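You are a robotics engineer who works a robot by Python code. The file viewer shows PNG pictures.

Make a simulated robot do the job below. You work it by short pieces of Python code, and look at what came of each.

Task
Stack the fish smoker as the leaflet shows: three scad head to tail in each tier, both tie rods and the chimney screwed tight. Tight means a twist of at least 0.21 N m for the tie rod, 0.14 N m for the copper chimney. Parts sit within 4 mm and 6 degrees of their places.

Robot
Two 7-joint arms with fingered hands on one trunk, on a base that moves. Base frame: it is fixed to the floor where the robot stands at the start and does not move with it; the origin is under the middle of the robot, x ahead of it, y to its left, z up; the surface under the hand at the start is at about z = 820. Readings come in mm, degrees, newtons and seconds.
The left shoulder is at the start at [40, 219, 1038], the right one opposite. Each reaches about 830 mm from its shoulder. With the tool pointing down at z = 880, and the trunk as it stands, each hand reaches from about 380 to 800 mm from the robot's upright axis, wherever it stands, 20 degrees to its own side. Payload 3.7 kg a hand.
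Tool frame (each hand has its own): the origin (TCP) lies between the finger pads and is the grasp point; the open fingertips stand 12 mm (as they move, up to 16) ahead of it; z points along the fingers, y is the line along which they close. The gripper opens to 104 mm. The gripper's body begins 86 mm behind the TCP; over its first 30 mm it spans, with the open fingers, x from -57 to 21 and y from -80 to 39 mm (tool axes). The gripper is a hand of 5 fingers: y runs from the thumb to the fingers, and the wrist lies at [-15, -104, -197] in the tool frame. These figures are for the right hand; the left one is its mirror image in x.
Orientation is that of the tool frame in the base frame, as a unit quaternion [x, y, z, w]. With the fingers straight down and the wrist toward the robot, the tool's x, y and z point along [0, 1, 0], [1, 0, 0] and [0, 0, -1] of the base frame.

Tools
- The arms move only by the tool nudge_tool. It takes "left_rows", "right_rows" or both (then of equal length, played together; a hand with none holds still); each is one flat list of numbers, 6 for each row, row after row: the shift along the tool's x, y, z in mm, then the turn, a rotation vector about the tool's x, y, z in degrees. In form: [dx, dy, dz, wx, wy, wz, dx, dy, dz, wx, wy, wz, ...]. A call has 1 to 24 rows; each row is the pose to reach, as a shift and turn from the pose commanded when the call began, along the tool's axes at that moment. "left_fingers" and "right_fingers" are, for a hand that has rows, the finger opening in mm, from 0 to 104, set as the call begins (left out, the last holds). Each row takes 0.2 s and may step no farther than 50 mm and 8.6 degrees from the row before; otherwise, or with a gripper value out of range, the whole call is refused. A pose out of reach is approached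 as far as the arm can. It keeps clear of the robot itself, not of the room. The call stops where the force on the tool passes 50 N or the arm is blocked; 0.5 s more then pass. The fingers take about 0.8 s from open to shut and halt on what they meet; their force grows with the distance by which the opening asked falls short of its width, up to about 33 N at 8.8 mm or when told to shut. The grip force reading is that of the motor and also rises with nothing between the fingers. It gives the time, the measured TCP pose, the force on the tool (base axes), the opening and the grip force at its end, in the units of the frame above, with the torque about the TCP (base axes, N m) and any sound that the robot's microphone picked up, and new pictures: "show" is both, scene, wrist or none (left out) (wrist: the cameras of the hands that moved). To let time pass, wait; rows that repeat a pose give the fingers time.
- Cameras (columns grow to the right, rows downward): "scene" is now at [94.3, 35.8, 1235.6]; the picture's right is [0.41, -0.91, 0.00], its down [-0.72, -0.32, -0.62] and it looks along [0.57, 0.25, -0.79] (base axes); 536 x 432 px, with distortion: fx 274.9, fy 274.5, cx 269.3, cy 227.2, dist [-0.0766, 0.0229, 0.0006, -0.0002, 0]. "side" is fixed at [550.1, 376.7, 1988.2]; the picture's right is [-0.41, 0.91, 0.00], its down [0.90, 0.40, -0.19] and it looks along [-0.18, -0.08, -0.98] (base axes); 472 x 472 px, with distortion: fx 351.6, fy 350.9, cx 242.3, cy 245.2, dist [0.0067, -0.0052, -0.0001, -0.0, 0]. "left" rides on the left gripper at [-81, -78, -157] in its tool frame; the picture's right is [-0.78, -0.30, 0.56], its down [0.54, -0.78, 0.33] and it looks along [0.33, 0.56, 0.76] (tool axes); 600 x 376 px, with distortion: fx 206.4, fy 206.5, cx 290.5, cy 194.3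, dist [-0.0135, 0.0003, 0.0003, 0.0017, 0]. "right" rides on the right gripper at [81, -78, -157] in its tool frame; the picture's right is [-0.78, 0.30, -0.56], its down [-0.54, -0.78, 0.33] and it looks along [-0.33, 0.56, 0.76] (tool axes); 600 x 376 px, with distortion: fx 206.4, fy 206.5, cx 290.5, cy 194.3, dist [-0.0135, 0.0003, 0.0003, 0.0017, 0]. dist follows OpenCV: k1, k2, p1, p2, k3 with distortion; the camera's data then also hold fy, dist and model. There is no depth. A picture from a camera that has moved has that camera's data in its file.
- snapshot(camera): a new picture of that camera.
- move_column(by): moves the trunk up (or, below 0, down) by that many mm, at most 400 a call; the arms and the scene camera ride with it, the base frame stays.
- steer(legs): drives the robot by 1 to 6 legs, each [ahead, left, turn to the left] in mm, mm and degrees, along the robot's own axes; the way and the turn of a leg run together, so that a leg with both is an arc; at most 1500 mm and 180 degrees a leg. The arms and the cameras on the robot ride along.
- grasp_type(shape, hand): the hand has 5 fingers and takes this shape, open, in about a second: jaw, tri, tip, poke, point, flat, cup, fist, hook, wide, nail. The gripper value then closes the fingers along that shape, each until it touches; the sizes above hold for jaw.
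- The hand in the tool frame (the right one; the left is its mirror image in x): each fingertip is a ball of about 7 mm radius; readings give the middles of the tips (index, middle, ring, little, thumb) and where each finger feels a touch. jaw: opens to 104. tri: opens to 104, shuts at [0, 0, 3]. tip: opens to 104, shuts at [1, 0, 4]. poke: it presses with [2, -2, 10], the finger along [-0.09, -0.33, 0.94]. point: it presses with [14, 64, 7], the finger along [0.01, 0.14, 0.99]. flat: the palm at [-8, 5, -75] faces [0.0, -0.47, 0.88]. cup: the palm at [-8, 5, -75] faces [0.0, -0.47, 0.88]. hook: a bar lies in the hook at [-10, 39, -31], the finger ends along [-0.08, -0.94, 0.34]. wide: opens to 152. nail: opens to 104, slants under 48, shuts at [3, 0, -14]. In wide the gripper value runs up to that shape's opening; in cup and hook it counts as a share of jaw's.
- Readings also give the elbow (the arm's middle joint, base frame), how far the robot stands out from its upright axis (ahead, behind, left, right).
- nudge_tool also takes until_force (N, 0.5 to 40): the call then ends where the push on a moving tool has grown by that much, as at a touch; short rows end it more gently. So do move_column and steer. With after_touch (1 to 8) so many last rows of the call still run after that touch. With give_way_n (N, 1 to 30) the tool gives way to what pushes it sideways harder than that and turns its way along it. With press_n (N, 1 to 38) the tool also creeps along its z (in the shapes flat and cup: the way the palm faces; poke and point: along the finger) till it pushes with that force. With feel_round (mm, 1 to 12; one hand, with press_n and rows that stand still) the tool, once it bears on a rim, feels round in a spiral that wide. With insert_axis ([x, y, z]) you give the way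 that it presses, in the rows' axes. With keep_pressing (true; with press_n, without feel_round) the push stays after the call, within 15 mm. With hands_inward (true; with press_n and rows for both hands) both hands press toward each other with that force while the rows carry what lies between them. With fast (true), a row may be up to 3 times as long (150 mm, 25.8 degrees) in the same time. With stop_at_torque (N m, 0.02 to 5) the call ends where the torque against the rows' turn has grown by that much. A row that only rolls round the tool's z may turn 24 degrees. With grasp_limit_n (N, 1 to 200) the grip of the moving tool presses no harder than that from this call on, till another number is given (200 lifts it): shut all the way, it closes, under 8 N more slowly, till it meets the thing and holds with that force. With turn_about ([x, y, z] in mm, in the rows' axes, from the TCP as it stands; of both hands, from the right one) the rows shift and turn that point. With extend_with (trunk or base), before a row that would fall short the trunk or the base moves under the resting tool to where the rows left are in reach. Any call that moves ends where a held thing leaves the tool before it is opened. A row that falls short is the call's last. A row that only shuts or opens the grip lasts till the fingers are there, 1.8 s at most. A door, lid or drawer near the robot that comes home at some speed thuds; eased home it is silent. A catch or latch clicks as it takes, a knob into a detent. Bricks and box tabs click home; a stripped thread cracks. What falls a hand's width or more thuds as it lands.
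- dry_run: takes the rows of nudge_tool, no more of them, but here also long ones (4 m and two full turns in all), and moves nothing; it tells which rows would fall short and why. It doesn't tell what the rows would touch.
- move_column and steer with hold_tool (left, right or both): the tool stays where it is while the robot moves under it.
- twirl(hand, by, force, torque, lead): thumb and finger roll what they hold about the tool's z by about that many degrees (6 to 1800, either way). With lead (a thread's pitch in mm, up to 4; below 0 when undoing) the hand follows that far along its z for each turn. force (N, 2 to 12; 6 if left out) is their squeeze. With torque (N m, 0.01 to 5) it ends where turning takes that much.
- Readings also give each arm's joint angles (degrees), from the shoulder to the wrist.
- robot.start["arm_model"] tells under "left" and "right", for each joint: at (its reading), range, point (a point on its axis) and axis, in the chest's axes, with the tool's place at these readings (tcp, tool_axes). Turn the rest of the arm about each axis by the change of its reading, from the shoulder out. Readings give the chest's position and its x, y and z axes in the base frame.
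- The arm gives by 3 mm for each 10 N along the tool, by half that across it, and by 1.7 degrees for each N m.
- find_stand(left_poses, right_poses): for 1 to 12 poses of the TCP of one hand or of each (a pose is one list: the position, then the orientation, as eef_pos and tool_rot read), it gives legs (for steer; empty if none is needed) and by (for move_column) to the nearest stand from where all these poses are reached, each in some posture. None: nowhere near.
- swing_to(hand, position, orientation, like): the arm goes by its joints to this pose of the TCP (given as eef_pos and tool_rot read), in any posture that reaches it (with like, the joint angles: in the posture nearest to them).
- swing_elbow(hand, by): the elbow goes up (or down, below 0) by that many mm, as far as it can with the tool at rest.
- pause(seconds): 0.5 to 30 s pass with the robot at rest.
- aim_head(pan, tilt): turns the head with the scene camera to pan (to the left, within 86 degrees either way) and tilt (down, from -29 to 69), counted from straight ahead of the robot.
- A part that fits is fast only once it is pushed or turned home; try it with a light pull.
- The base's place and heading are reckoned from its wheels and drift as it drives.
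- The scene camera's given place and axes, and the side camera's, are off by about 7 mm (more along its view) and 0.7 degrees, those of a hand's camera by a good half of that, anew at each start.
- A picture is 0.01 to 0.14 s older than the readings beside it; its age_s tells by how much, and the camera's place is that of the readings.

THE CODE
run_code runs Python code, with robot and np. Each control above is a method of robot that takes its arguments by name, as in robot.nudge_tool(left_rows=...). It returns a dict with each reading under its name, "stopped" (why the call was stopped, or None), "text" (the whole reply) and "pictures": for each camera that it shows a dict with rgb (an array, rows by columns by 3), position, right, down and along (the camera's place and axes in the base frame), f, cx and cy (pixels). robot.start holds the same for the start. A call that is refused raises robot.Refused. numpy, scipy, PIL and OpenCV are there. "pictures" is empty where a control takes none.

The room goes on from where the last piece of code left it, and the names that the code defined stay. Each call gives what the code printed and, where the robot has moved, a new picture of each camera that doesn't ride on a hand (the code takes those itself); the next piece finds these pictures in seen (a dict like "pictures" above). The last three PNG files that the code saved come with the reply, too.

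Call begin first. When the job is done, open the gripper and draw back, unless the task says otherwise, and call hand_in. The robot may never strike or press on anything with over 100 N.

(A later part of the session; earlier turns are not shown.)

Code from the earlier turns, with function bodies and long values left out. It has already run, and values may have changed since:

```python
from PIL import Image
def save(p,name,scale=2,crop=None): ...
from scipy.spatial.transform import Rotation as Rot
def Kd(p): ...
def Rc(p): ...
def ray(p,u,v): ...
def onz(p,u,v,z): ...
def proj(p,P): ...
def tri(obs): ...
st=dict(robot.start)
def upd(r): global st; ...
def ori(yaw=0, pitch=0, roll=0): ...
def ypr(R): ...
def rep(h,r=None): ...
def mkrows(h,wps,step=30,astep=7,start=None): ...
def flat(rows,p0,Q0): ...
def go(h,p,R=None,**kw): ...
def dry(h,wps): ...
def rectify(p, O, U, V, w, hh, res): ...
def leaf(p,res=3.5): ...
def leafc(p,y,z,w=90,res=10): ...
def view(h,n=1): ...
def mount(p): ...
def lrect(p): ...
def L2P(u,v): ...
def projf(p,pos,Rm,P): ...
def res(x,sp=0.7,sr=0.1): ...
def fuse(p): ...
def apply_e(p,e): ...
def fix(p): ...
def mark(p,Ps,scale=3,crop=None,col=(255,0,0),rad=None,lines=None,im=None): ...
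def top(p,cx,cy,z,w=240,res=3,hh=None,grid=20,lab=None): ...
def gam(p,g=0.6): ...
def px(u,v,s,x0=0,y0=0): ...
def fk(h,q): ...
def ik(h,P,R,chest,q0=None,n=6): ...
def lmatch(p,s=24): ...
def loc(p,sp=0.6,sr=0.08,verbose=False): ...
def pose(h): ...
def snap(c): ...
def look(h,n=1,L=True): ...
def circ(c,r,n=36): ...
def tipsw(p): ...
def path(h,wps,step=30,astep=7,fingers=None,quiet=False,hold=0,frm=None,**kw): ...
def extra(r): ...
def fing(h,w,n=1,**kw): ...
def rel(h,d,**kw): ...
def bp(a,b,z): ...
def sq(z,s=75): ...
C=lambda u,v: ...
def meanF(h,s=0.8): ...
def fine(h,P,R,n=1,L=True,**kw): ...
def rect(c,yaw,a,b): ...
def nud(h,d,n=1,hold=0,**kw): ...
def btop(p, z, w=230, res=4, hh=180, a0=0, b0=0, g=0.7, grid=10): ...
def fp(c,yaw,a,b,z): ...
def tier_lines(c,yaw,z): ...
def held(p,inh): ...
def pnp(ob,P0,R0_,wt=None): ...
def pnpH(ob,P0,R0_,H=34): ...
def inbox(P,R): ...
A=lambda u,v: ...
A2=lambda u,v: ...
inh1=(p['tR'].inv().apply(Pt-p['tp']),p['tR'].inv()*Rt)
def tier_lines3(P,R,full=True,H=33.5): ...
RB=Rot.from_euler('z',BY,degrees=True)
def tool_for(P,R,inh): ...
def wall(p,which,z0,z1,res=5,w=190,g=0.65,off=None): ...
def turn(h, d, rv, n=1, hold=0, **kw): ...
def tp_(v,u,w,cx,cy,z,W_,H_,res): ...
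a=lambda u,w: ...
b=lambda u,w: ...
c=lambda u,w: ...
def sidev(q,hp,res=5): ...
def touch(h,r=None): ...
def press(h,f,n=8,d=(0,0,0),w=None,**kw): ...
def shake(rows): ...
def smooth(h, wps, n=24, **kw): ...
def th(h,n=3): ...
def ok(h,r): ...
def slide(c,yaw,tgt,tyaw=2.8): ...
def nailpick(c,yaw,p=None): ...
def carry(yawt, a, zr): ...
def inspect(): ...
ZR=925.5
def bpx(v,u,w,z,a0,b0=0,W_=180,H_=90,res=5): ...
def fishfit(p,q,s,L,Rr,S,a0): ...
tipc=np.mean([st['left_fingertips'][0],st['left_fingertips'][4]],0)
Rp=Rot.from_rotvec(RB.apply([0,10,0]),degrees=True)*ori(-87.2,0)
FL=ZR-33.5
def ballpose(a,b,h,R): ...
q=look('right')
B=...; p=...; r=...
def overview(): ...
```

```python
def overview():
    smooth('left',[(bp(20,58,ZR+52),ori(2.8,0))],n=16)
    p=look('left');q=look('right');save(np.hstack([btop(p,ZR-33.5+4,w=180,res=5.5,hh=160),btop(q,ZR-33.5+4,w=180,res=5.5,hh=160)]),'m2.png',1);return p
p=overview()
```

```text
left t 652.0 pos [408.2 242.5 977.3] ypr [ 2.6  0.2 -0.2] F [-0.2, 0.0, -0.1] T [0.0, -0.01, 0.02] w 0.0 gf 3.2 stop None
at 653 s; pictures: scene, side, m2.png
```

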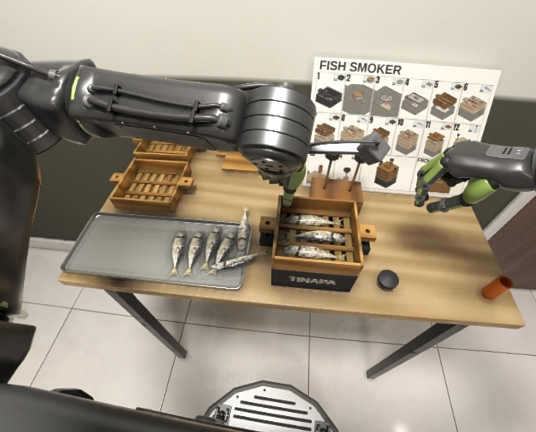

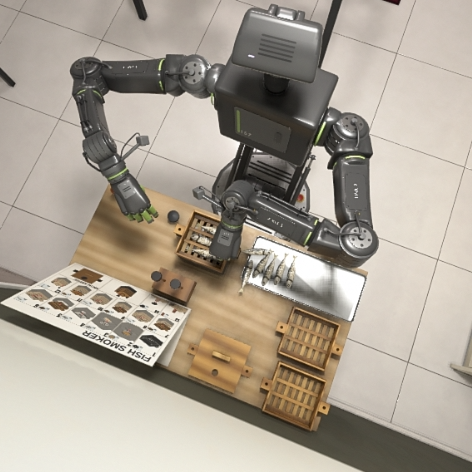

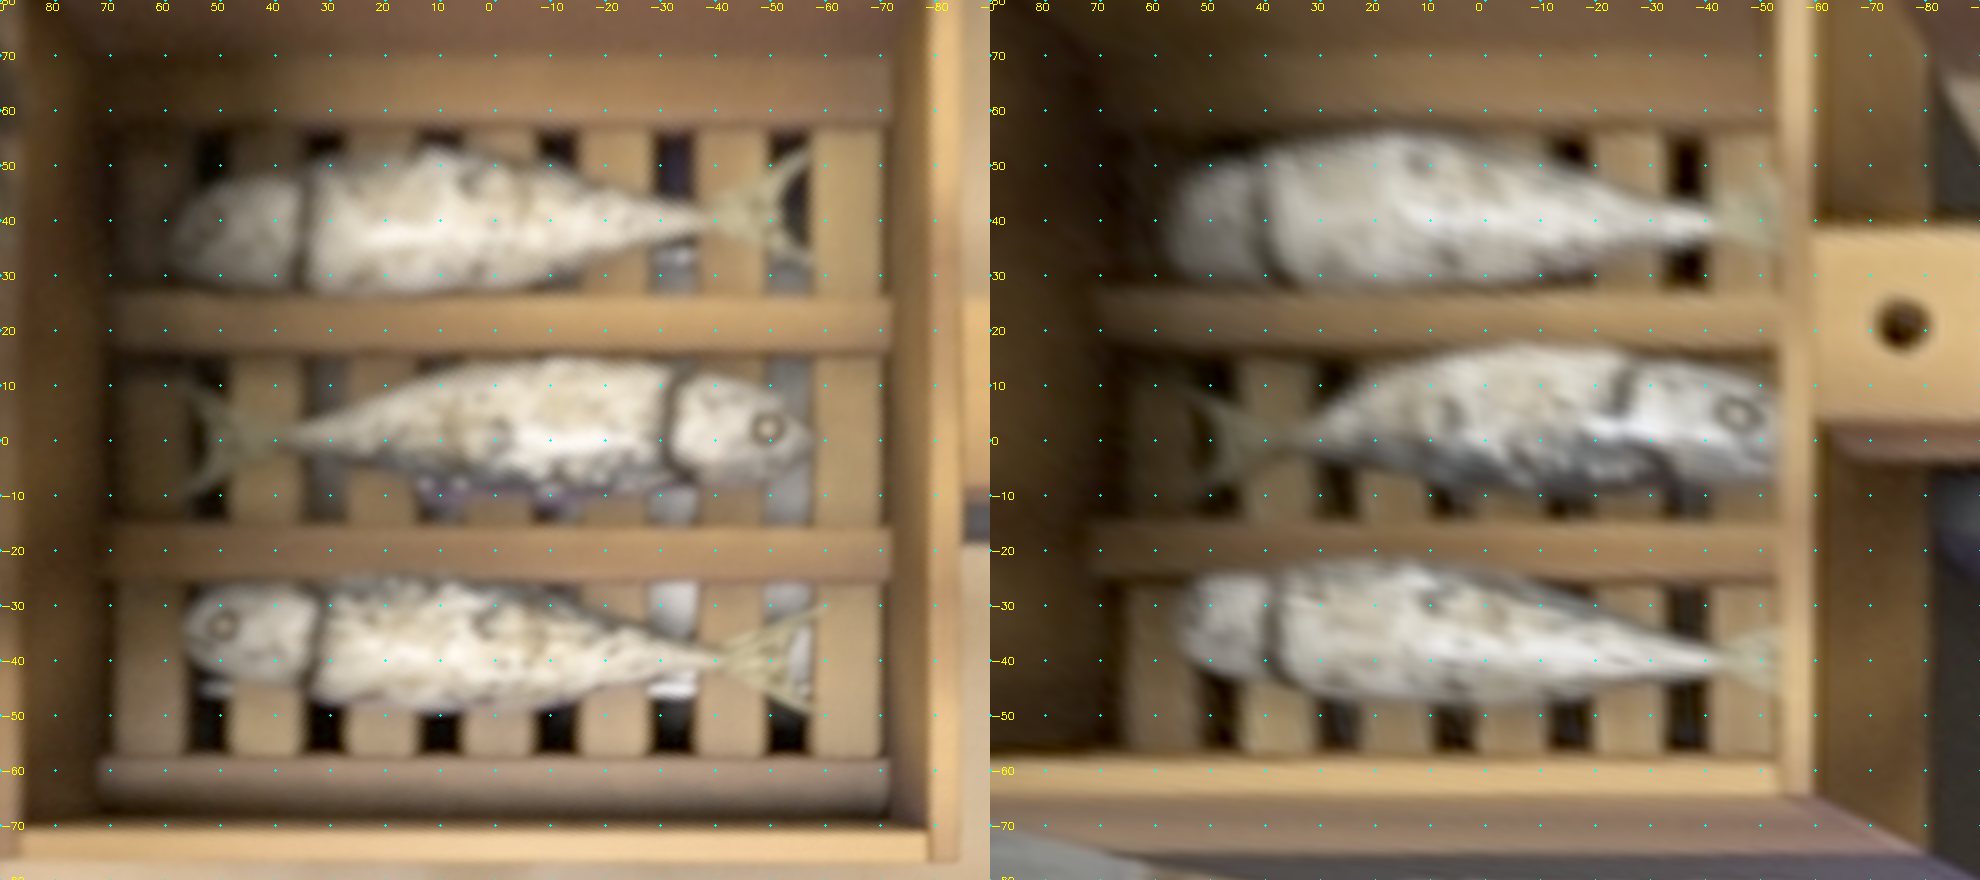

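```python
Rp=ori(-87.2,0)
def ballnow(p): return inbox(p['tp']+p['tR'].apply(tipc),RB)[0]
def pushview(a0):
    p=look('left');q=look('right');print(ballnow(p),st['left_wrist_force'])
    return np.hstack([btop(p,FL+4,w=70,res=6,hh=50,a0=a0,b0=40),btop(q,FL+4,w=130,res=6,hh=50,a0=a0,b0=0)])
smooth('left',[(ballpose(-17,18,60,Rp),Rp)],n=16)
p=fine('left',ballpose(-17,18,40,Rp),Rp)
r=go('left',ballpose(-17,18,17,Rp),Rp,frm=p,step=4,until_force=1.2,quiet=True)
ims=[pushview(-40)]
if not r['stopped']:
    for d in (-3,-2,-1.5):
        nud('left',RB.apply([d,0,0]),2,1);ims.append(pushview(-40))
save(np.vstack(ims),'m2.png',1)
```

```text
left t 656.5 pos [373.6 198.6 956. ] ypr [-87.1   0.2   0.5] F [-0.7, 0.1, -0.3] T [0.0, 0.0, -0.01] w 0.0 gf 3.2 stop None
at [373.8 198.  936. ] [-87.    0.1  -0.2]
[-16.9  17.4 908.5] [0.0, -0.3, -0.6]
[-19.3  17.1 908.4] [0.8, -0.5, -0.6]
[-21.3  17.8 908.7] [0.3, -0.3, -0.4]
[-23.4  17.6 909. ] [-0.2, -0.1, -0.1]
at 666 s; pictures: scene, side, m2.png
```

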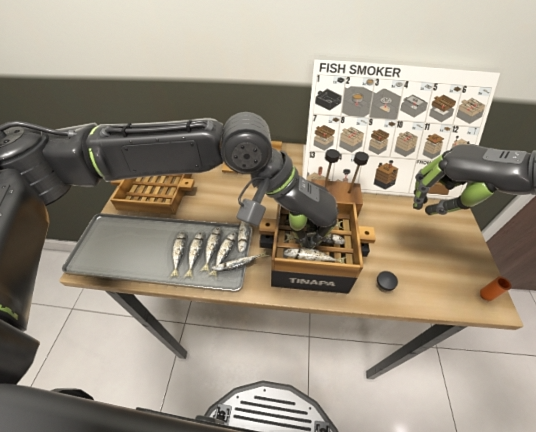

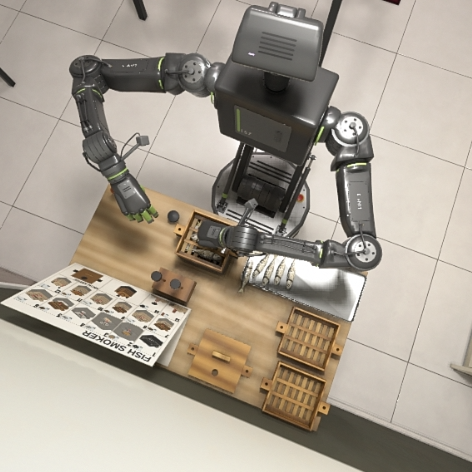

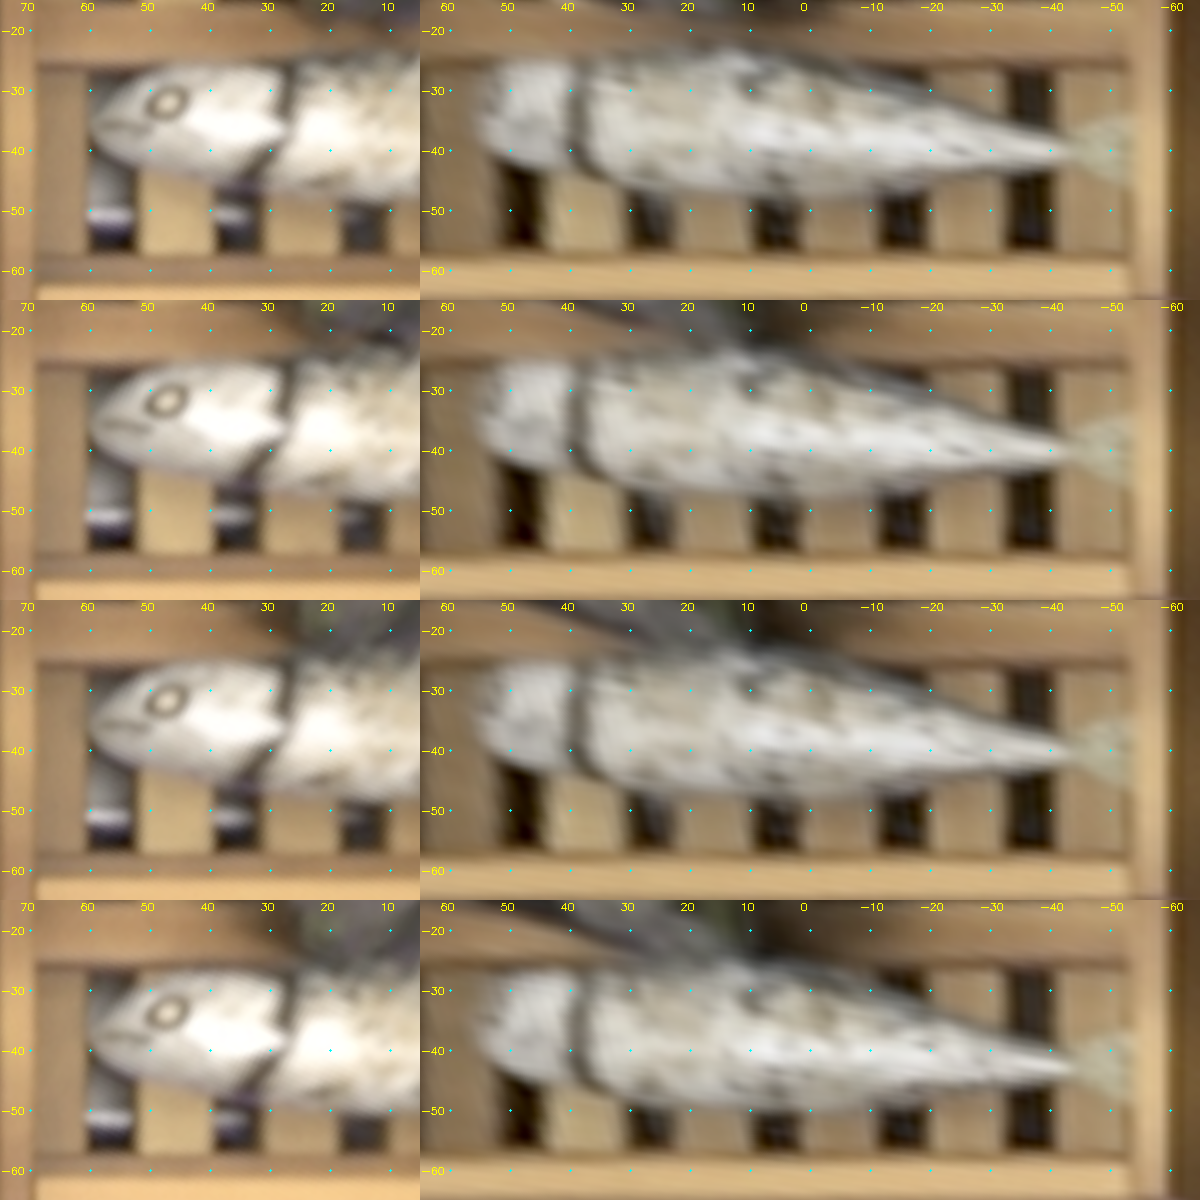

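```python
nud('left',RB.apply([2.5,0,0]),1,0);nud('left',RB.apply([0,11,0]),2,1)
ims=[pushview(-40)]
for d in (-2.5,-1.5):
    nud('left',RB.apply([d,0,0]),2,1);ims.append(pushview(-40))
save(np.vstack(ims),'m2.png',1)
```

```text
[-20.8  28.3 908.6] [0.0, 0.0, 0.2]
[-23.   28.7 908.8] [-0.4, 0.1, -0.5]
[-24.1  28.4 908.5] [0.1, 0.5, -0.2]
at 672 s; pictures: scene, side, m2.png
```

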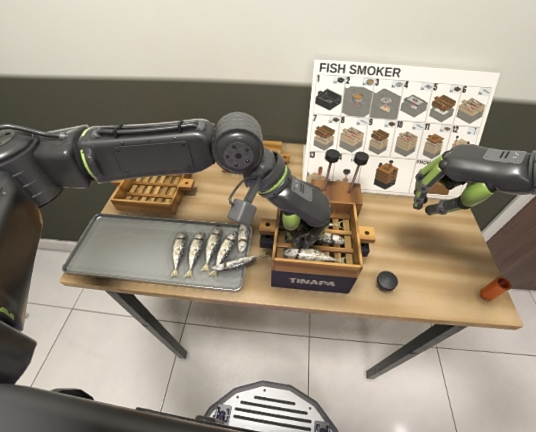

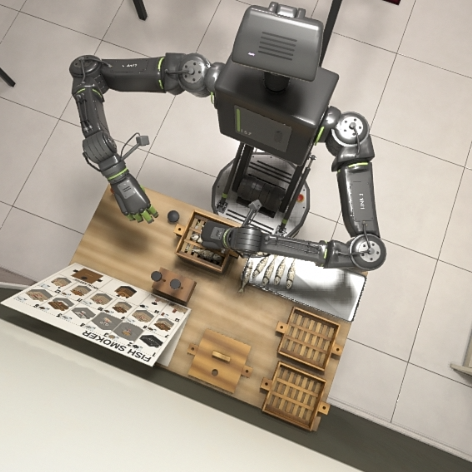

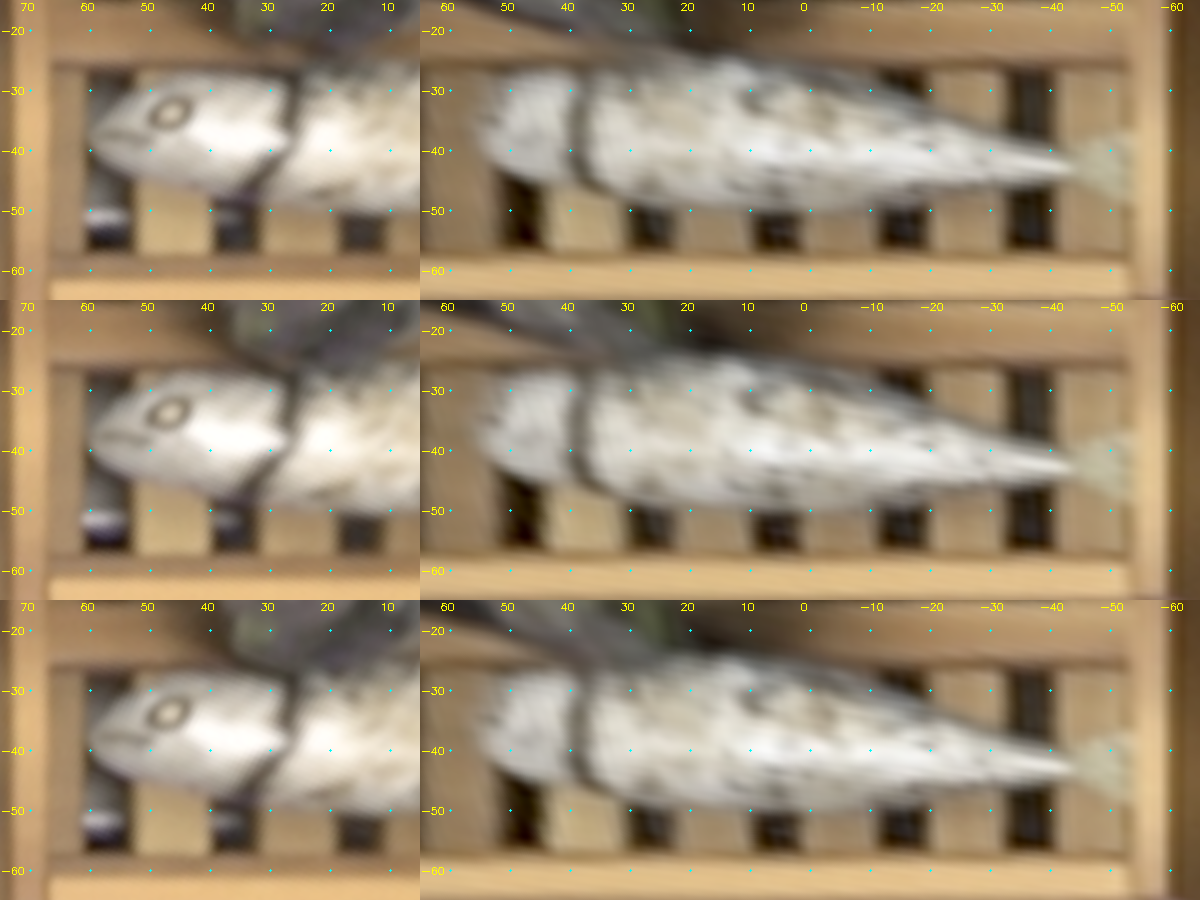

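```python
ims=[]
for d in (-1.5,-1.3):
    nud('left',RB.apply([d,0,0]),2,1);ims.append(pushview(-40))
save(np.vstack(ims),'m2.png',1)
```

```text
[-26.4  27.9 908.5] [0.2, 0.9, 1.3]
[-27.7  28.8 908.6] [-0.3, 0.6, 0.6]
at 676 s; pictures: scene, side, m2.png
```

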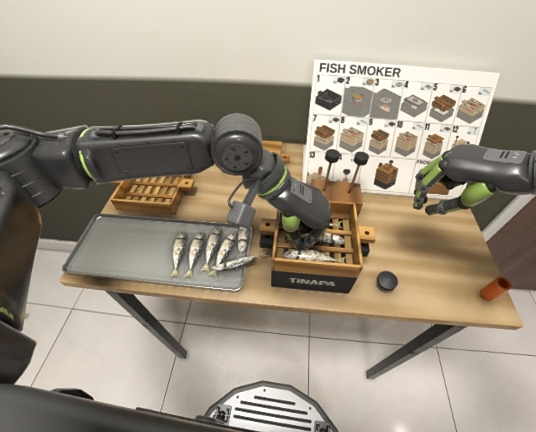

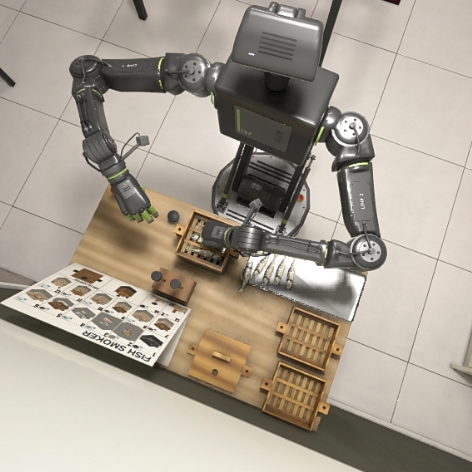

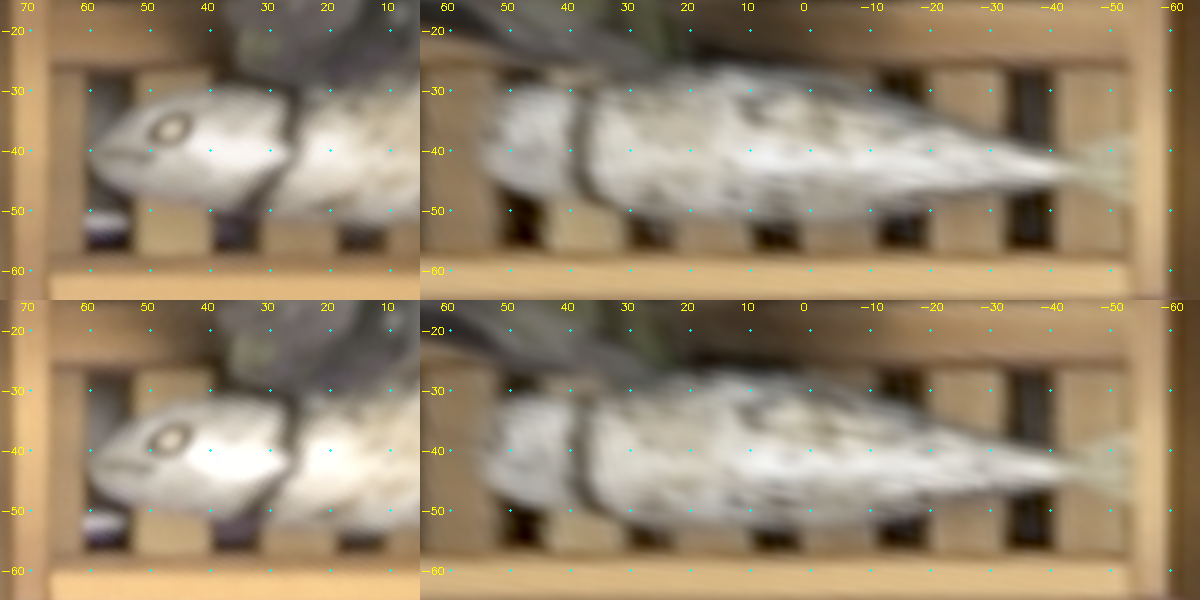

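```python
nud('left',RB.apply([3,0,0]),1,0);nud('left',[0,0,28],3,0)
Rp=Rot.from_rotvec(RB.apply([0,-8,0]),degrees=True)*ori(-87.2,0)
go('left',ballpose(17,24,42,Rp),Rp,quiet=True,step=12,hold=1)
p=fine('left',ballpose(17.5,24,38,Rp),Rp)
r=go('left',ballpose(17.5,24,17,Rp),Rp,frm=p,step=4,until_force=1.2,quiet=True)
ims=[pushview(40)]
if not r['stopped']:
    for d in (3,2,2):
        nud('left',RB.apply([d,0,0]),2,1);ims.append(pushview(40))
save(np.vstack(ims),'m2.png',1)
```

```text
at [407.9 205.6 934.1] [-87.5  -0.    8.1]
[ 18.1  24.3 909.2] [0.8, -0.1, 0.2]
[ 20.9  24.6 908.4] [-0.5, -0.5, 0.0]
[ 23.5  25.  908.4] [-0.2, -0.3, -0.2]
[ 25.   24.5 908.3] [0.2, 0.5, 0.6]
at 688 s; pictures: scene, side, m2.png
```

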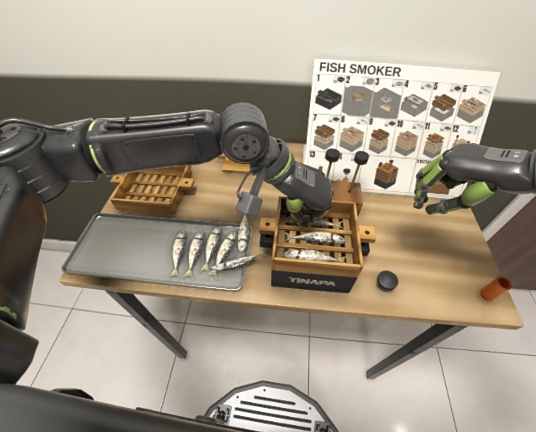

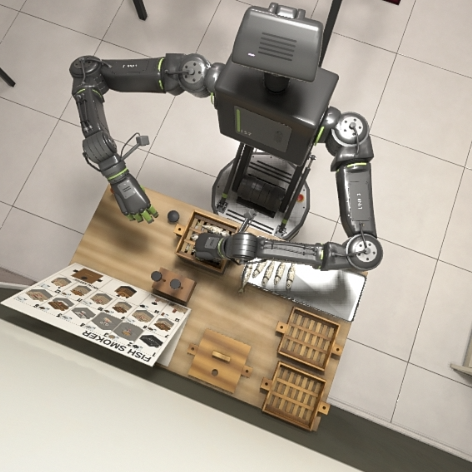

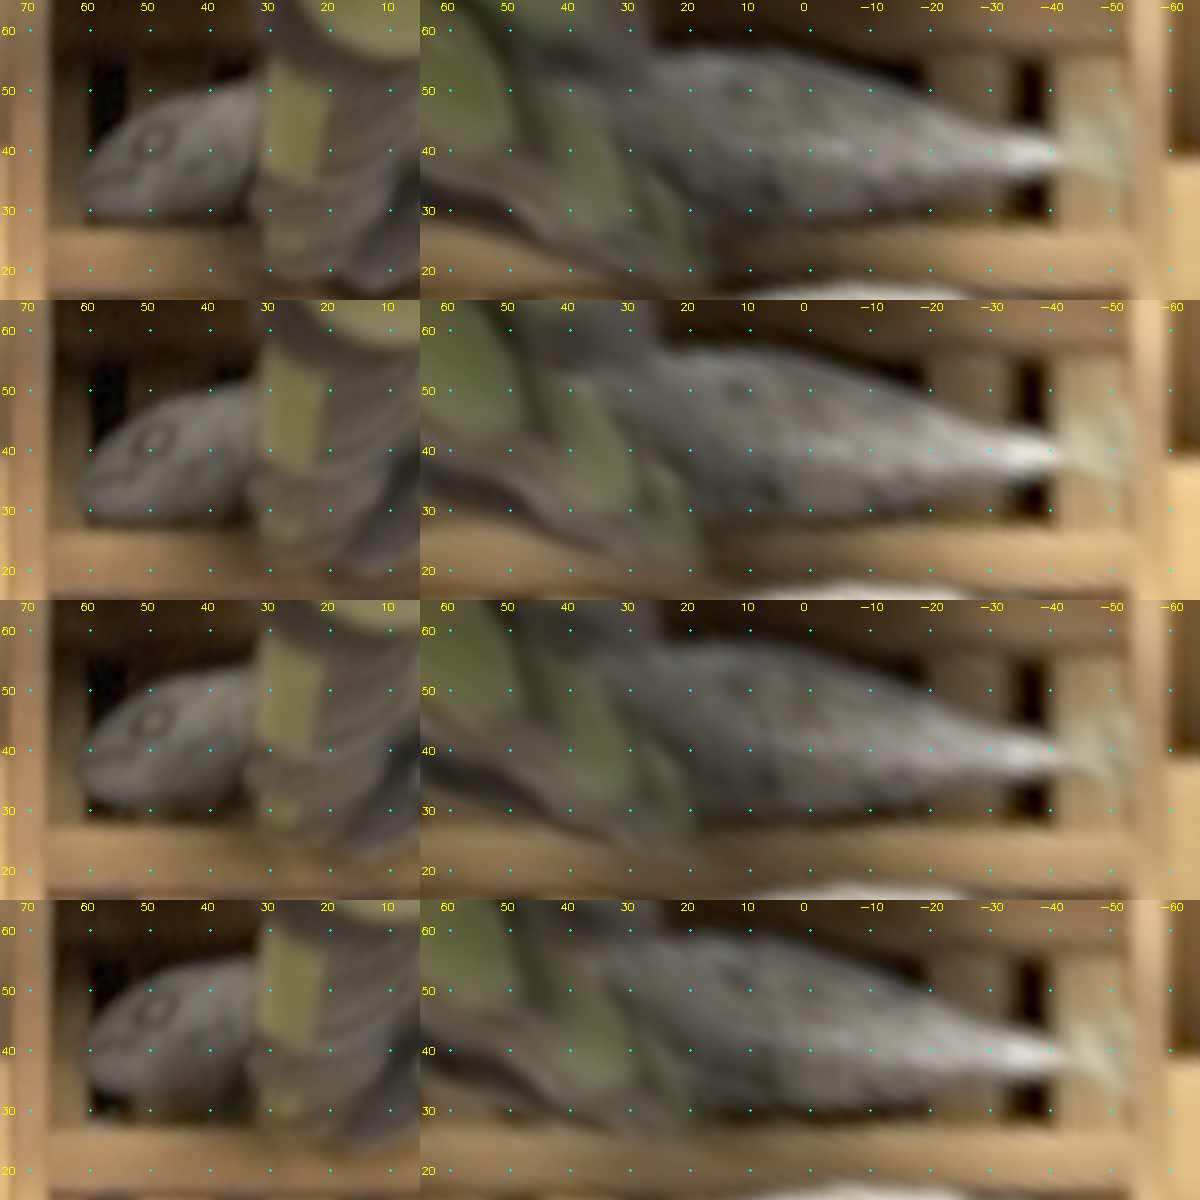

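```python
nud('left',RB.apply([-3,0,0]),1,0);nud('left',[0,0,40],4,0)
p=overview()
```

```text
left t 692.9 pos [406.8 243.5 976.9] ypr [ 2.8 -0.3 -0.4] F [0.2, -0.5, 0.0] T [-0.03, -0.03, -0.01] w 0.0 gf 3.1 stop None
at 694 s; pictures: scene, side, m2.png
```

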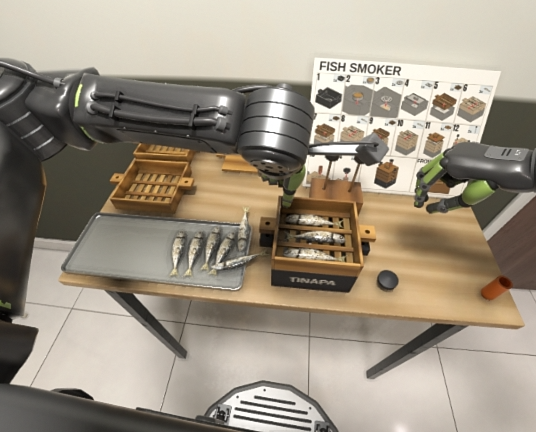

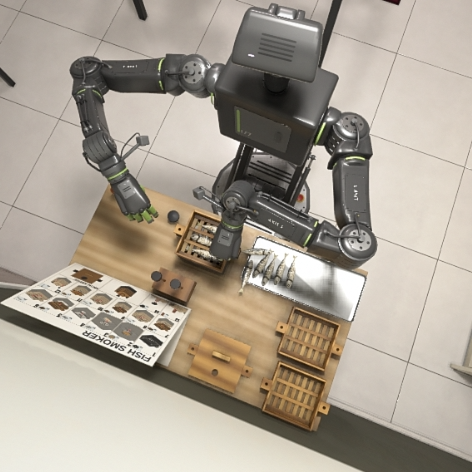

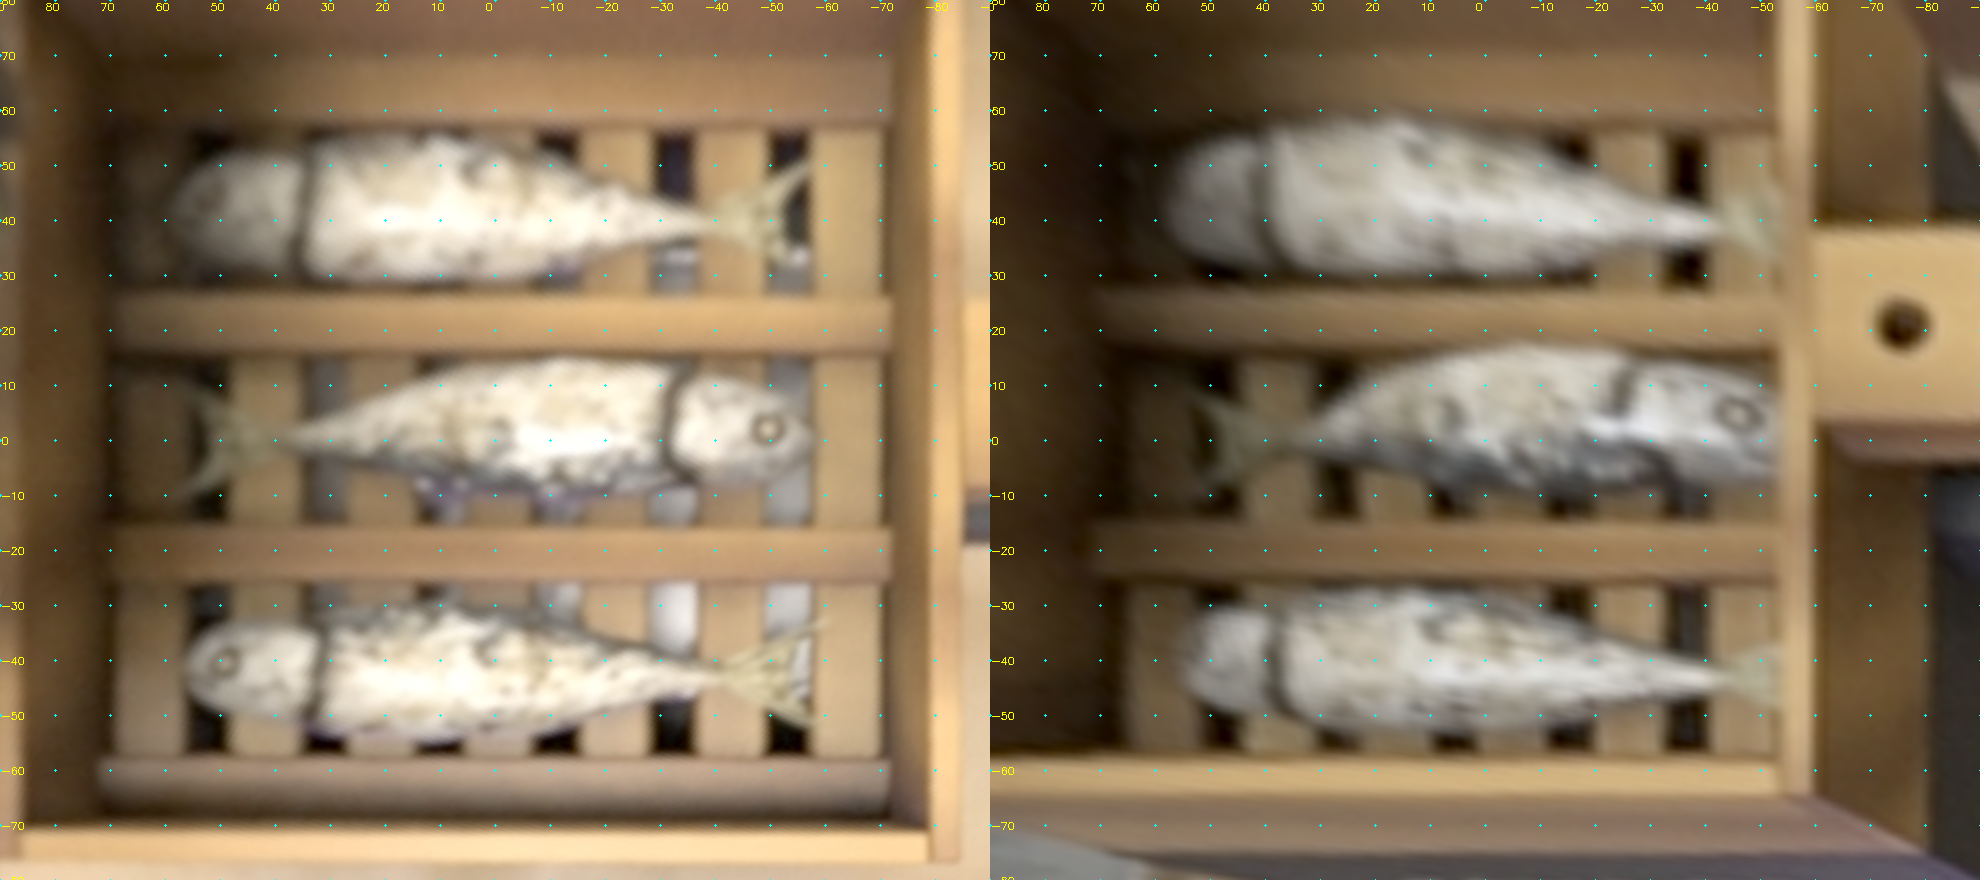

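```python
upd(robot.grasp_type(shape='tri',hand='left'))
upd(robot.nudge_tool(left_rows=[0.]*6,left_fingers=22,grasp_limit_n=200))
smooth('left',[([430,450,975],ori(2.7,5)),([455,610,925],ori(2.7,10))],n=16)
p=look('left');print(p.get('e'),p['tp'])
T2=(534,595)
im=mark(p,[],scale=3,lines=tier_lines(T2,2.7,860)+tier_lines((706,617),2.5,860))
Image.fromarray(im).save('m1.png')
save(top(p,535,590,860,260,4,hh=220,grid=20),'m2.png',1)
```

```text
left t 700.8 pos [453.6 609.1 925.7] ypr [ 2.8 10.1  0.1] F [-0.2, -0.9, 0.0] T [0.01, 0.0, -0.04] w 20.6 gf 0.1 stop None
None [453.6 608.7 925.8]
at 701 s; pictures: scene, side, m1.png, m2.png
```

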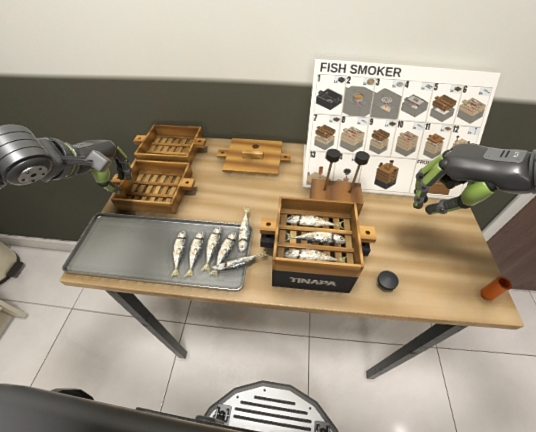

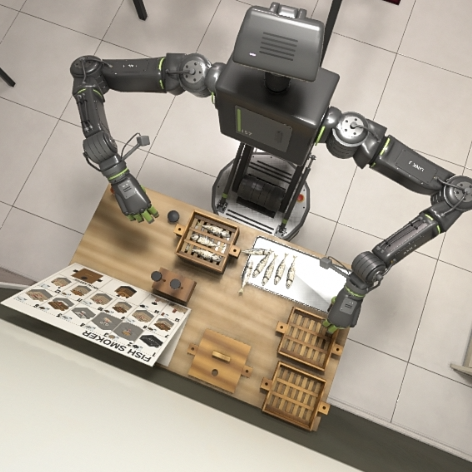

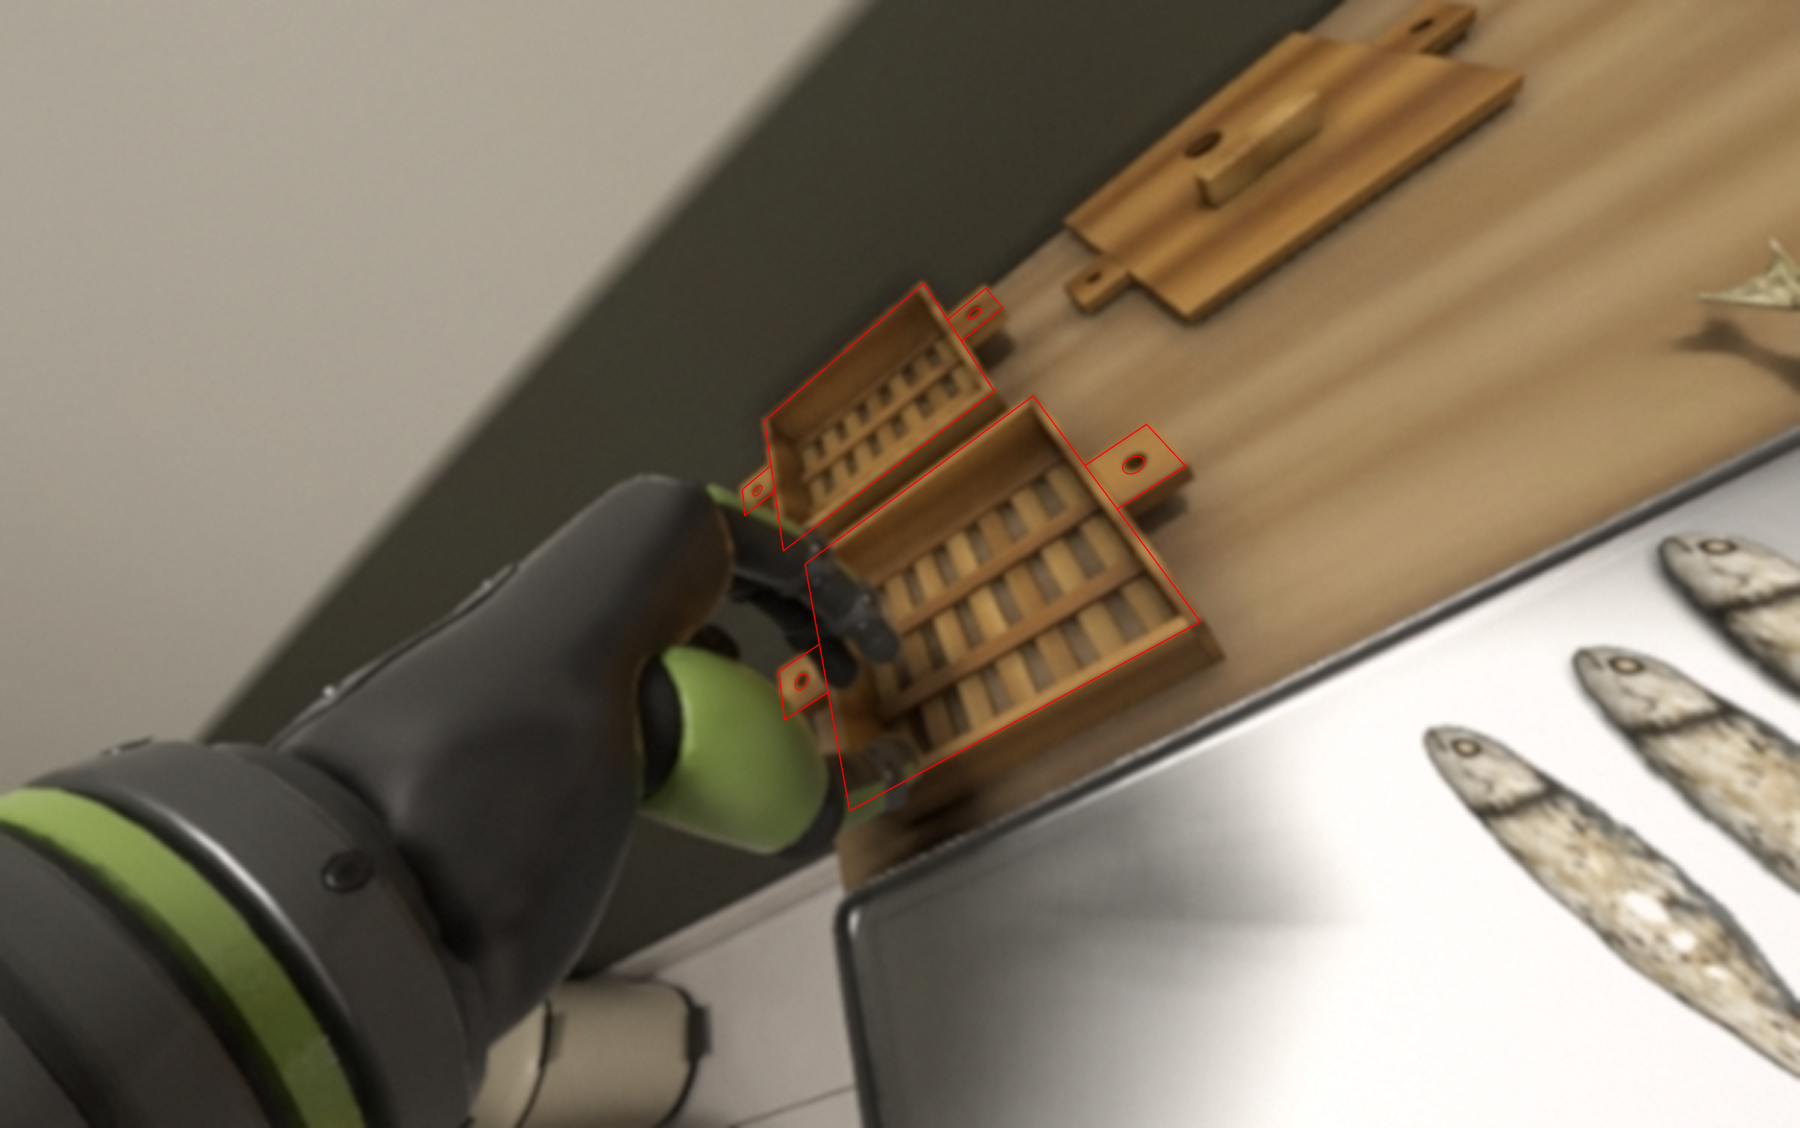

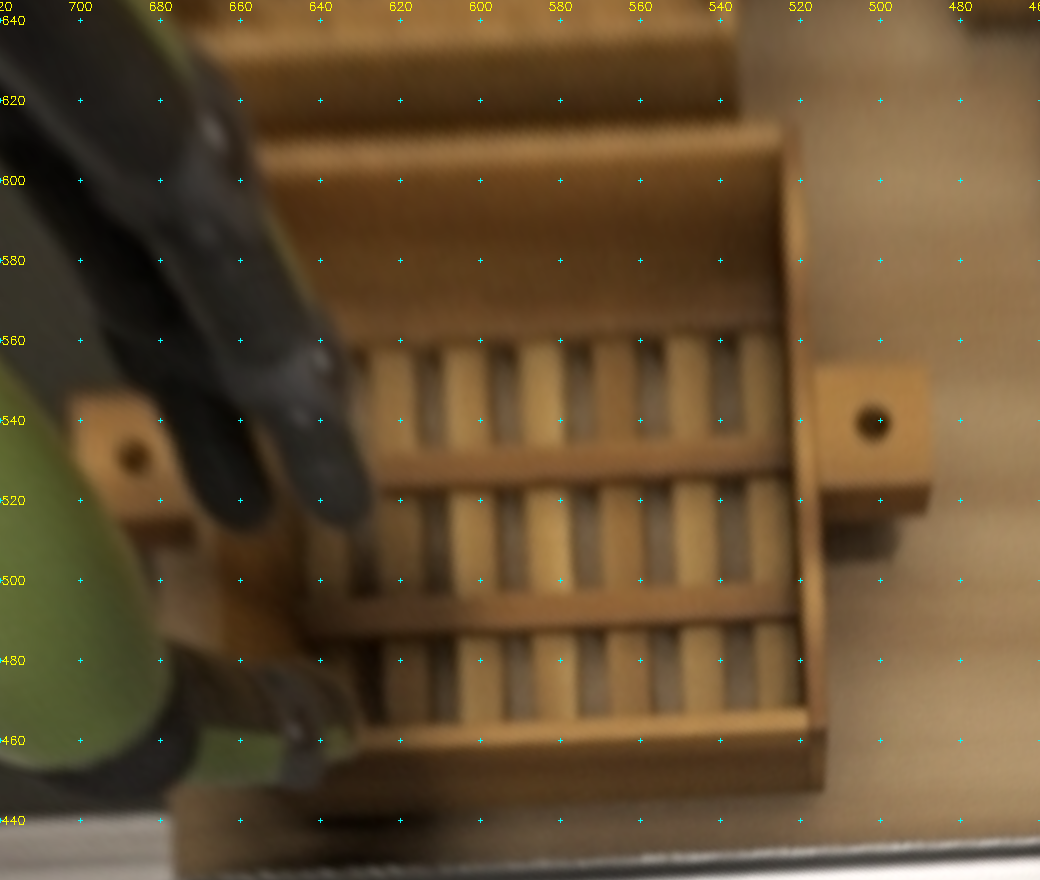

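```python
T2=(534.9,594.2);Y2=2.55
Rg=ori(Y2,10)
go('left',fp(T2,Y2,-72.5,0,882),Rg,frm=p,quiet=True,hold=1,step=15)
p=fine('left',fp(T2,Y2,-72.5,0,878),Rg)
r=go('left',fp(T2,Y2,-72.5,0,851),Rg,frm=p,step=5,until_force=3)
print(r.get('left_touch'))
p=look('left');print(p['tp'],ypr(p['tR']),inh1[0],inh1[1].as_euler('xyz',degrees=True))
save(p,'m1.png',2)
```

```text
at [462.7 591.4 877.8] [ 2.8 10.   0.1]
left t 705.9 pos [461.8 590.6 852.1] ypr [2.2 9.8 0.1] F [0.3, -0.3, 0.0] T [-0.01, 0.0, 0.0] w 20.6 gf 0.1 stop None
None
[462.2 590.  851.4] [2.2 9.9 0.1] [ 0.5 72.5 15.4] [179.3 -20.   90. ]
at 706 s; pictures: scene, side, m1.png
```

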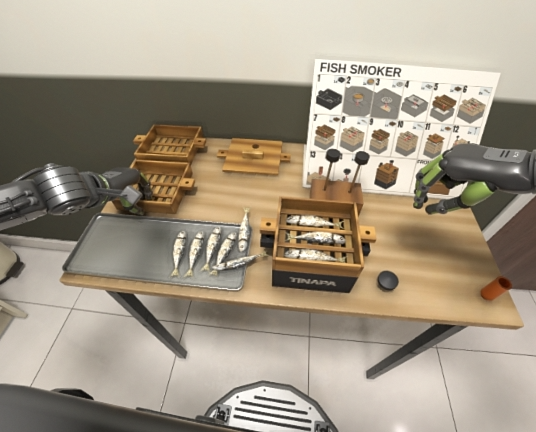

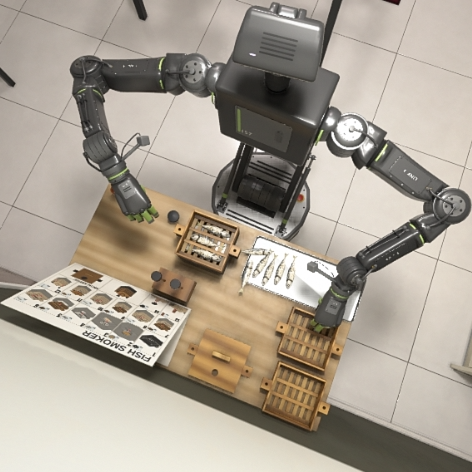

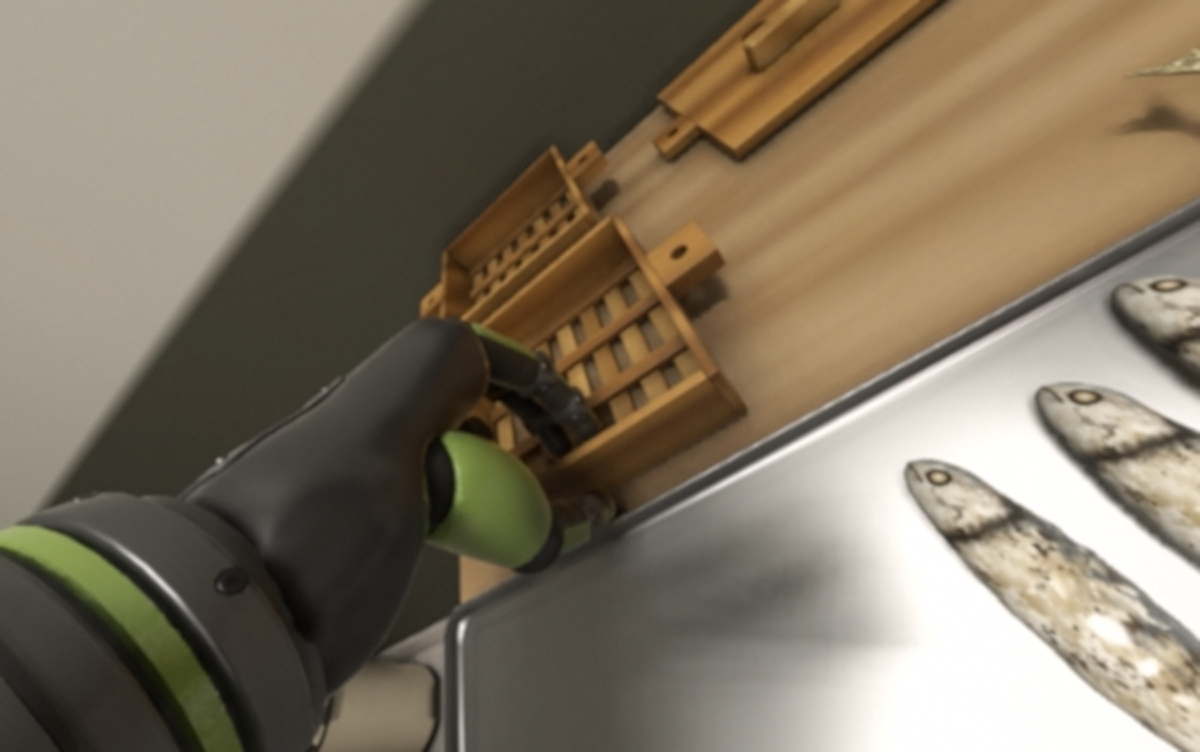

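```python
r=fing('left',0,3,grasp_limit_n=200)
r=turn('left',[-2,0,12],Rot.from_euler('z',Y2,degrees=True).apply([0,-5,0]),4,1);print(r.get('left_touch'),st['left_wrist_force'],st['left_wrist_torque'],st['left_gripper_width'])
r=turn('left',[-2,0,18],Rot.from_euler('z',Y2,degrees=True).apply([0,-6,0]),5,2);print(r.get('left_touch'),st['left_wrist_force'],st['left_wrist_torque'],st['left_gripper_width'])
p=look('left');print(p['tp'],ypr(p['tR']))
P,R=held(p,inh1);print(P,R.as_euler('ZYX',degrees=True))
Image.fromarray(mark(p,[],scale=4,crop=(200,40,450,300),lines=tier_lines3(P,R))).save('m1.png')
```

```text
left t 708.2 pos [461.5 590.2 851.8] ypr [ 2.   9.7 -0. ] F [0.1, 0.5, 0.4] T [0.01, 0.0, -0.03] w 0.0 gf 33.5 stop None
   > left_mean force: [-0.2, 0.03, 0.2]
   > left_touch: [[-7.7, 2.9, 2.7], [9.0, 3.4, 2.6], -, -, [0.2, -1.5, 2.5]]
   > right_mean force: [0.11, -0.01, -0.13]
[[-8.8, 2.3, 2.8], [8.8, 2.1, 3.0], None, None, [-0.9, -1.7, 3.3]] [-0.2, -0.2, -1.8] [0.01, 0.11, 0.0] 0.0
[[-8.7, 2.4, 2.8], [8.2, 4.4, 2.0], None, None, [0.4, -1.2, 2.8]] [-0.2, 0.2, -1.3] [0.0, 0.1, 0.0] 0.0
[457.8 589.7 880.5] [ 2.1 20.7 -0.1]
[531.  592.9 891.8] [ 2.2 -0.7 -0.8]
at 711 s; pictures: scene, side, m1.png
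```

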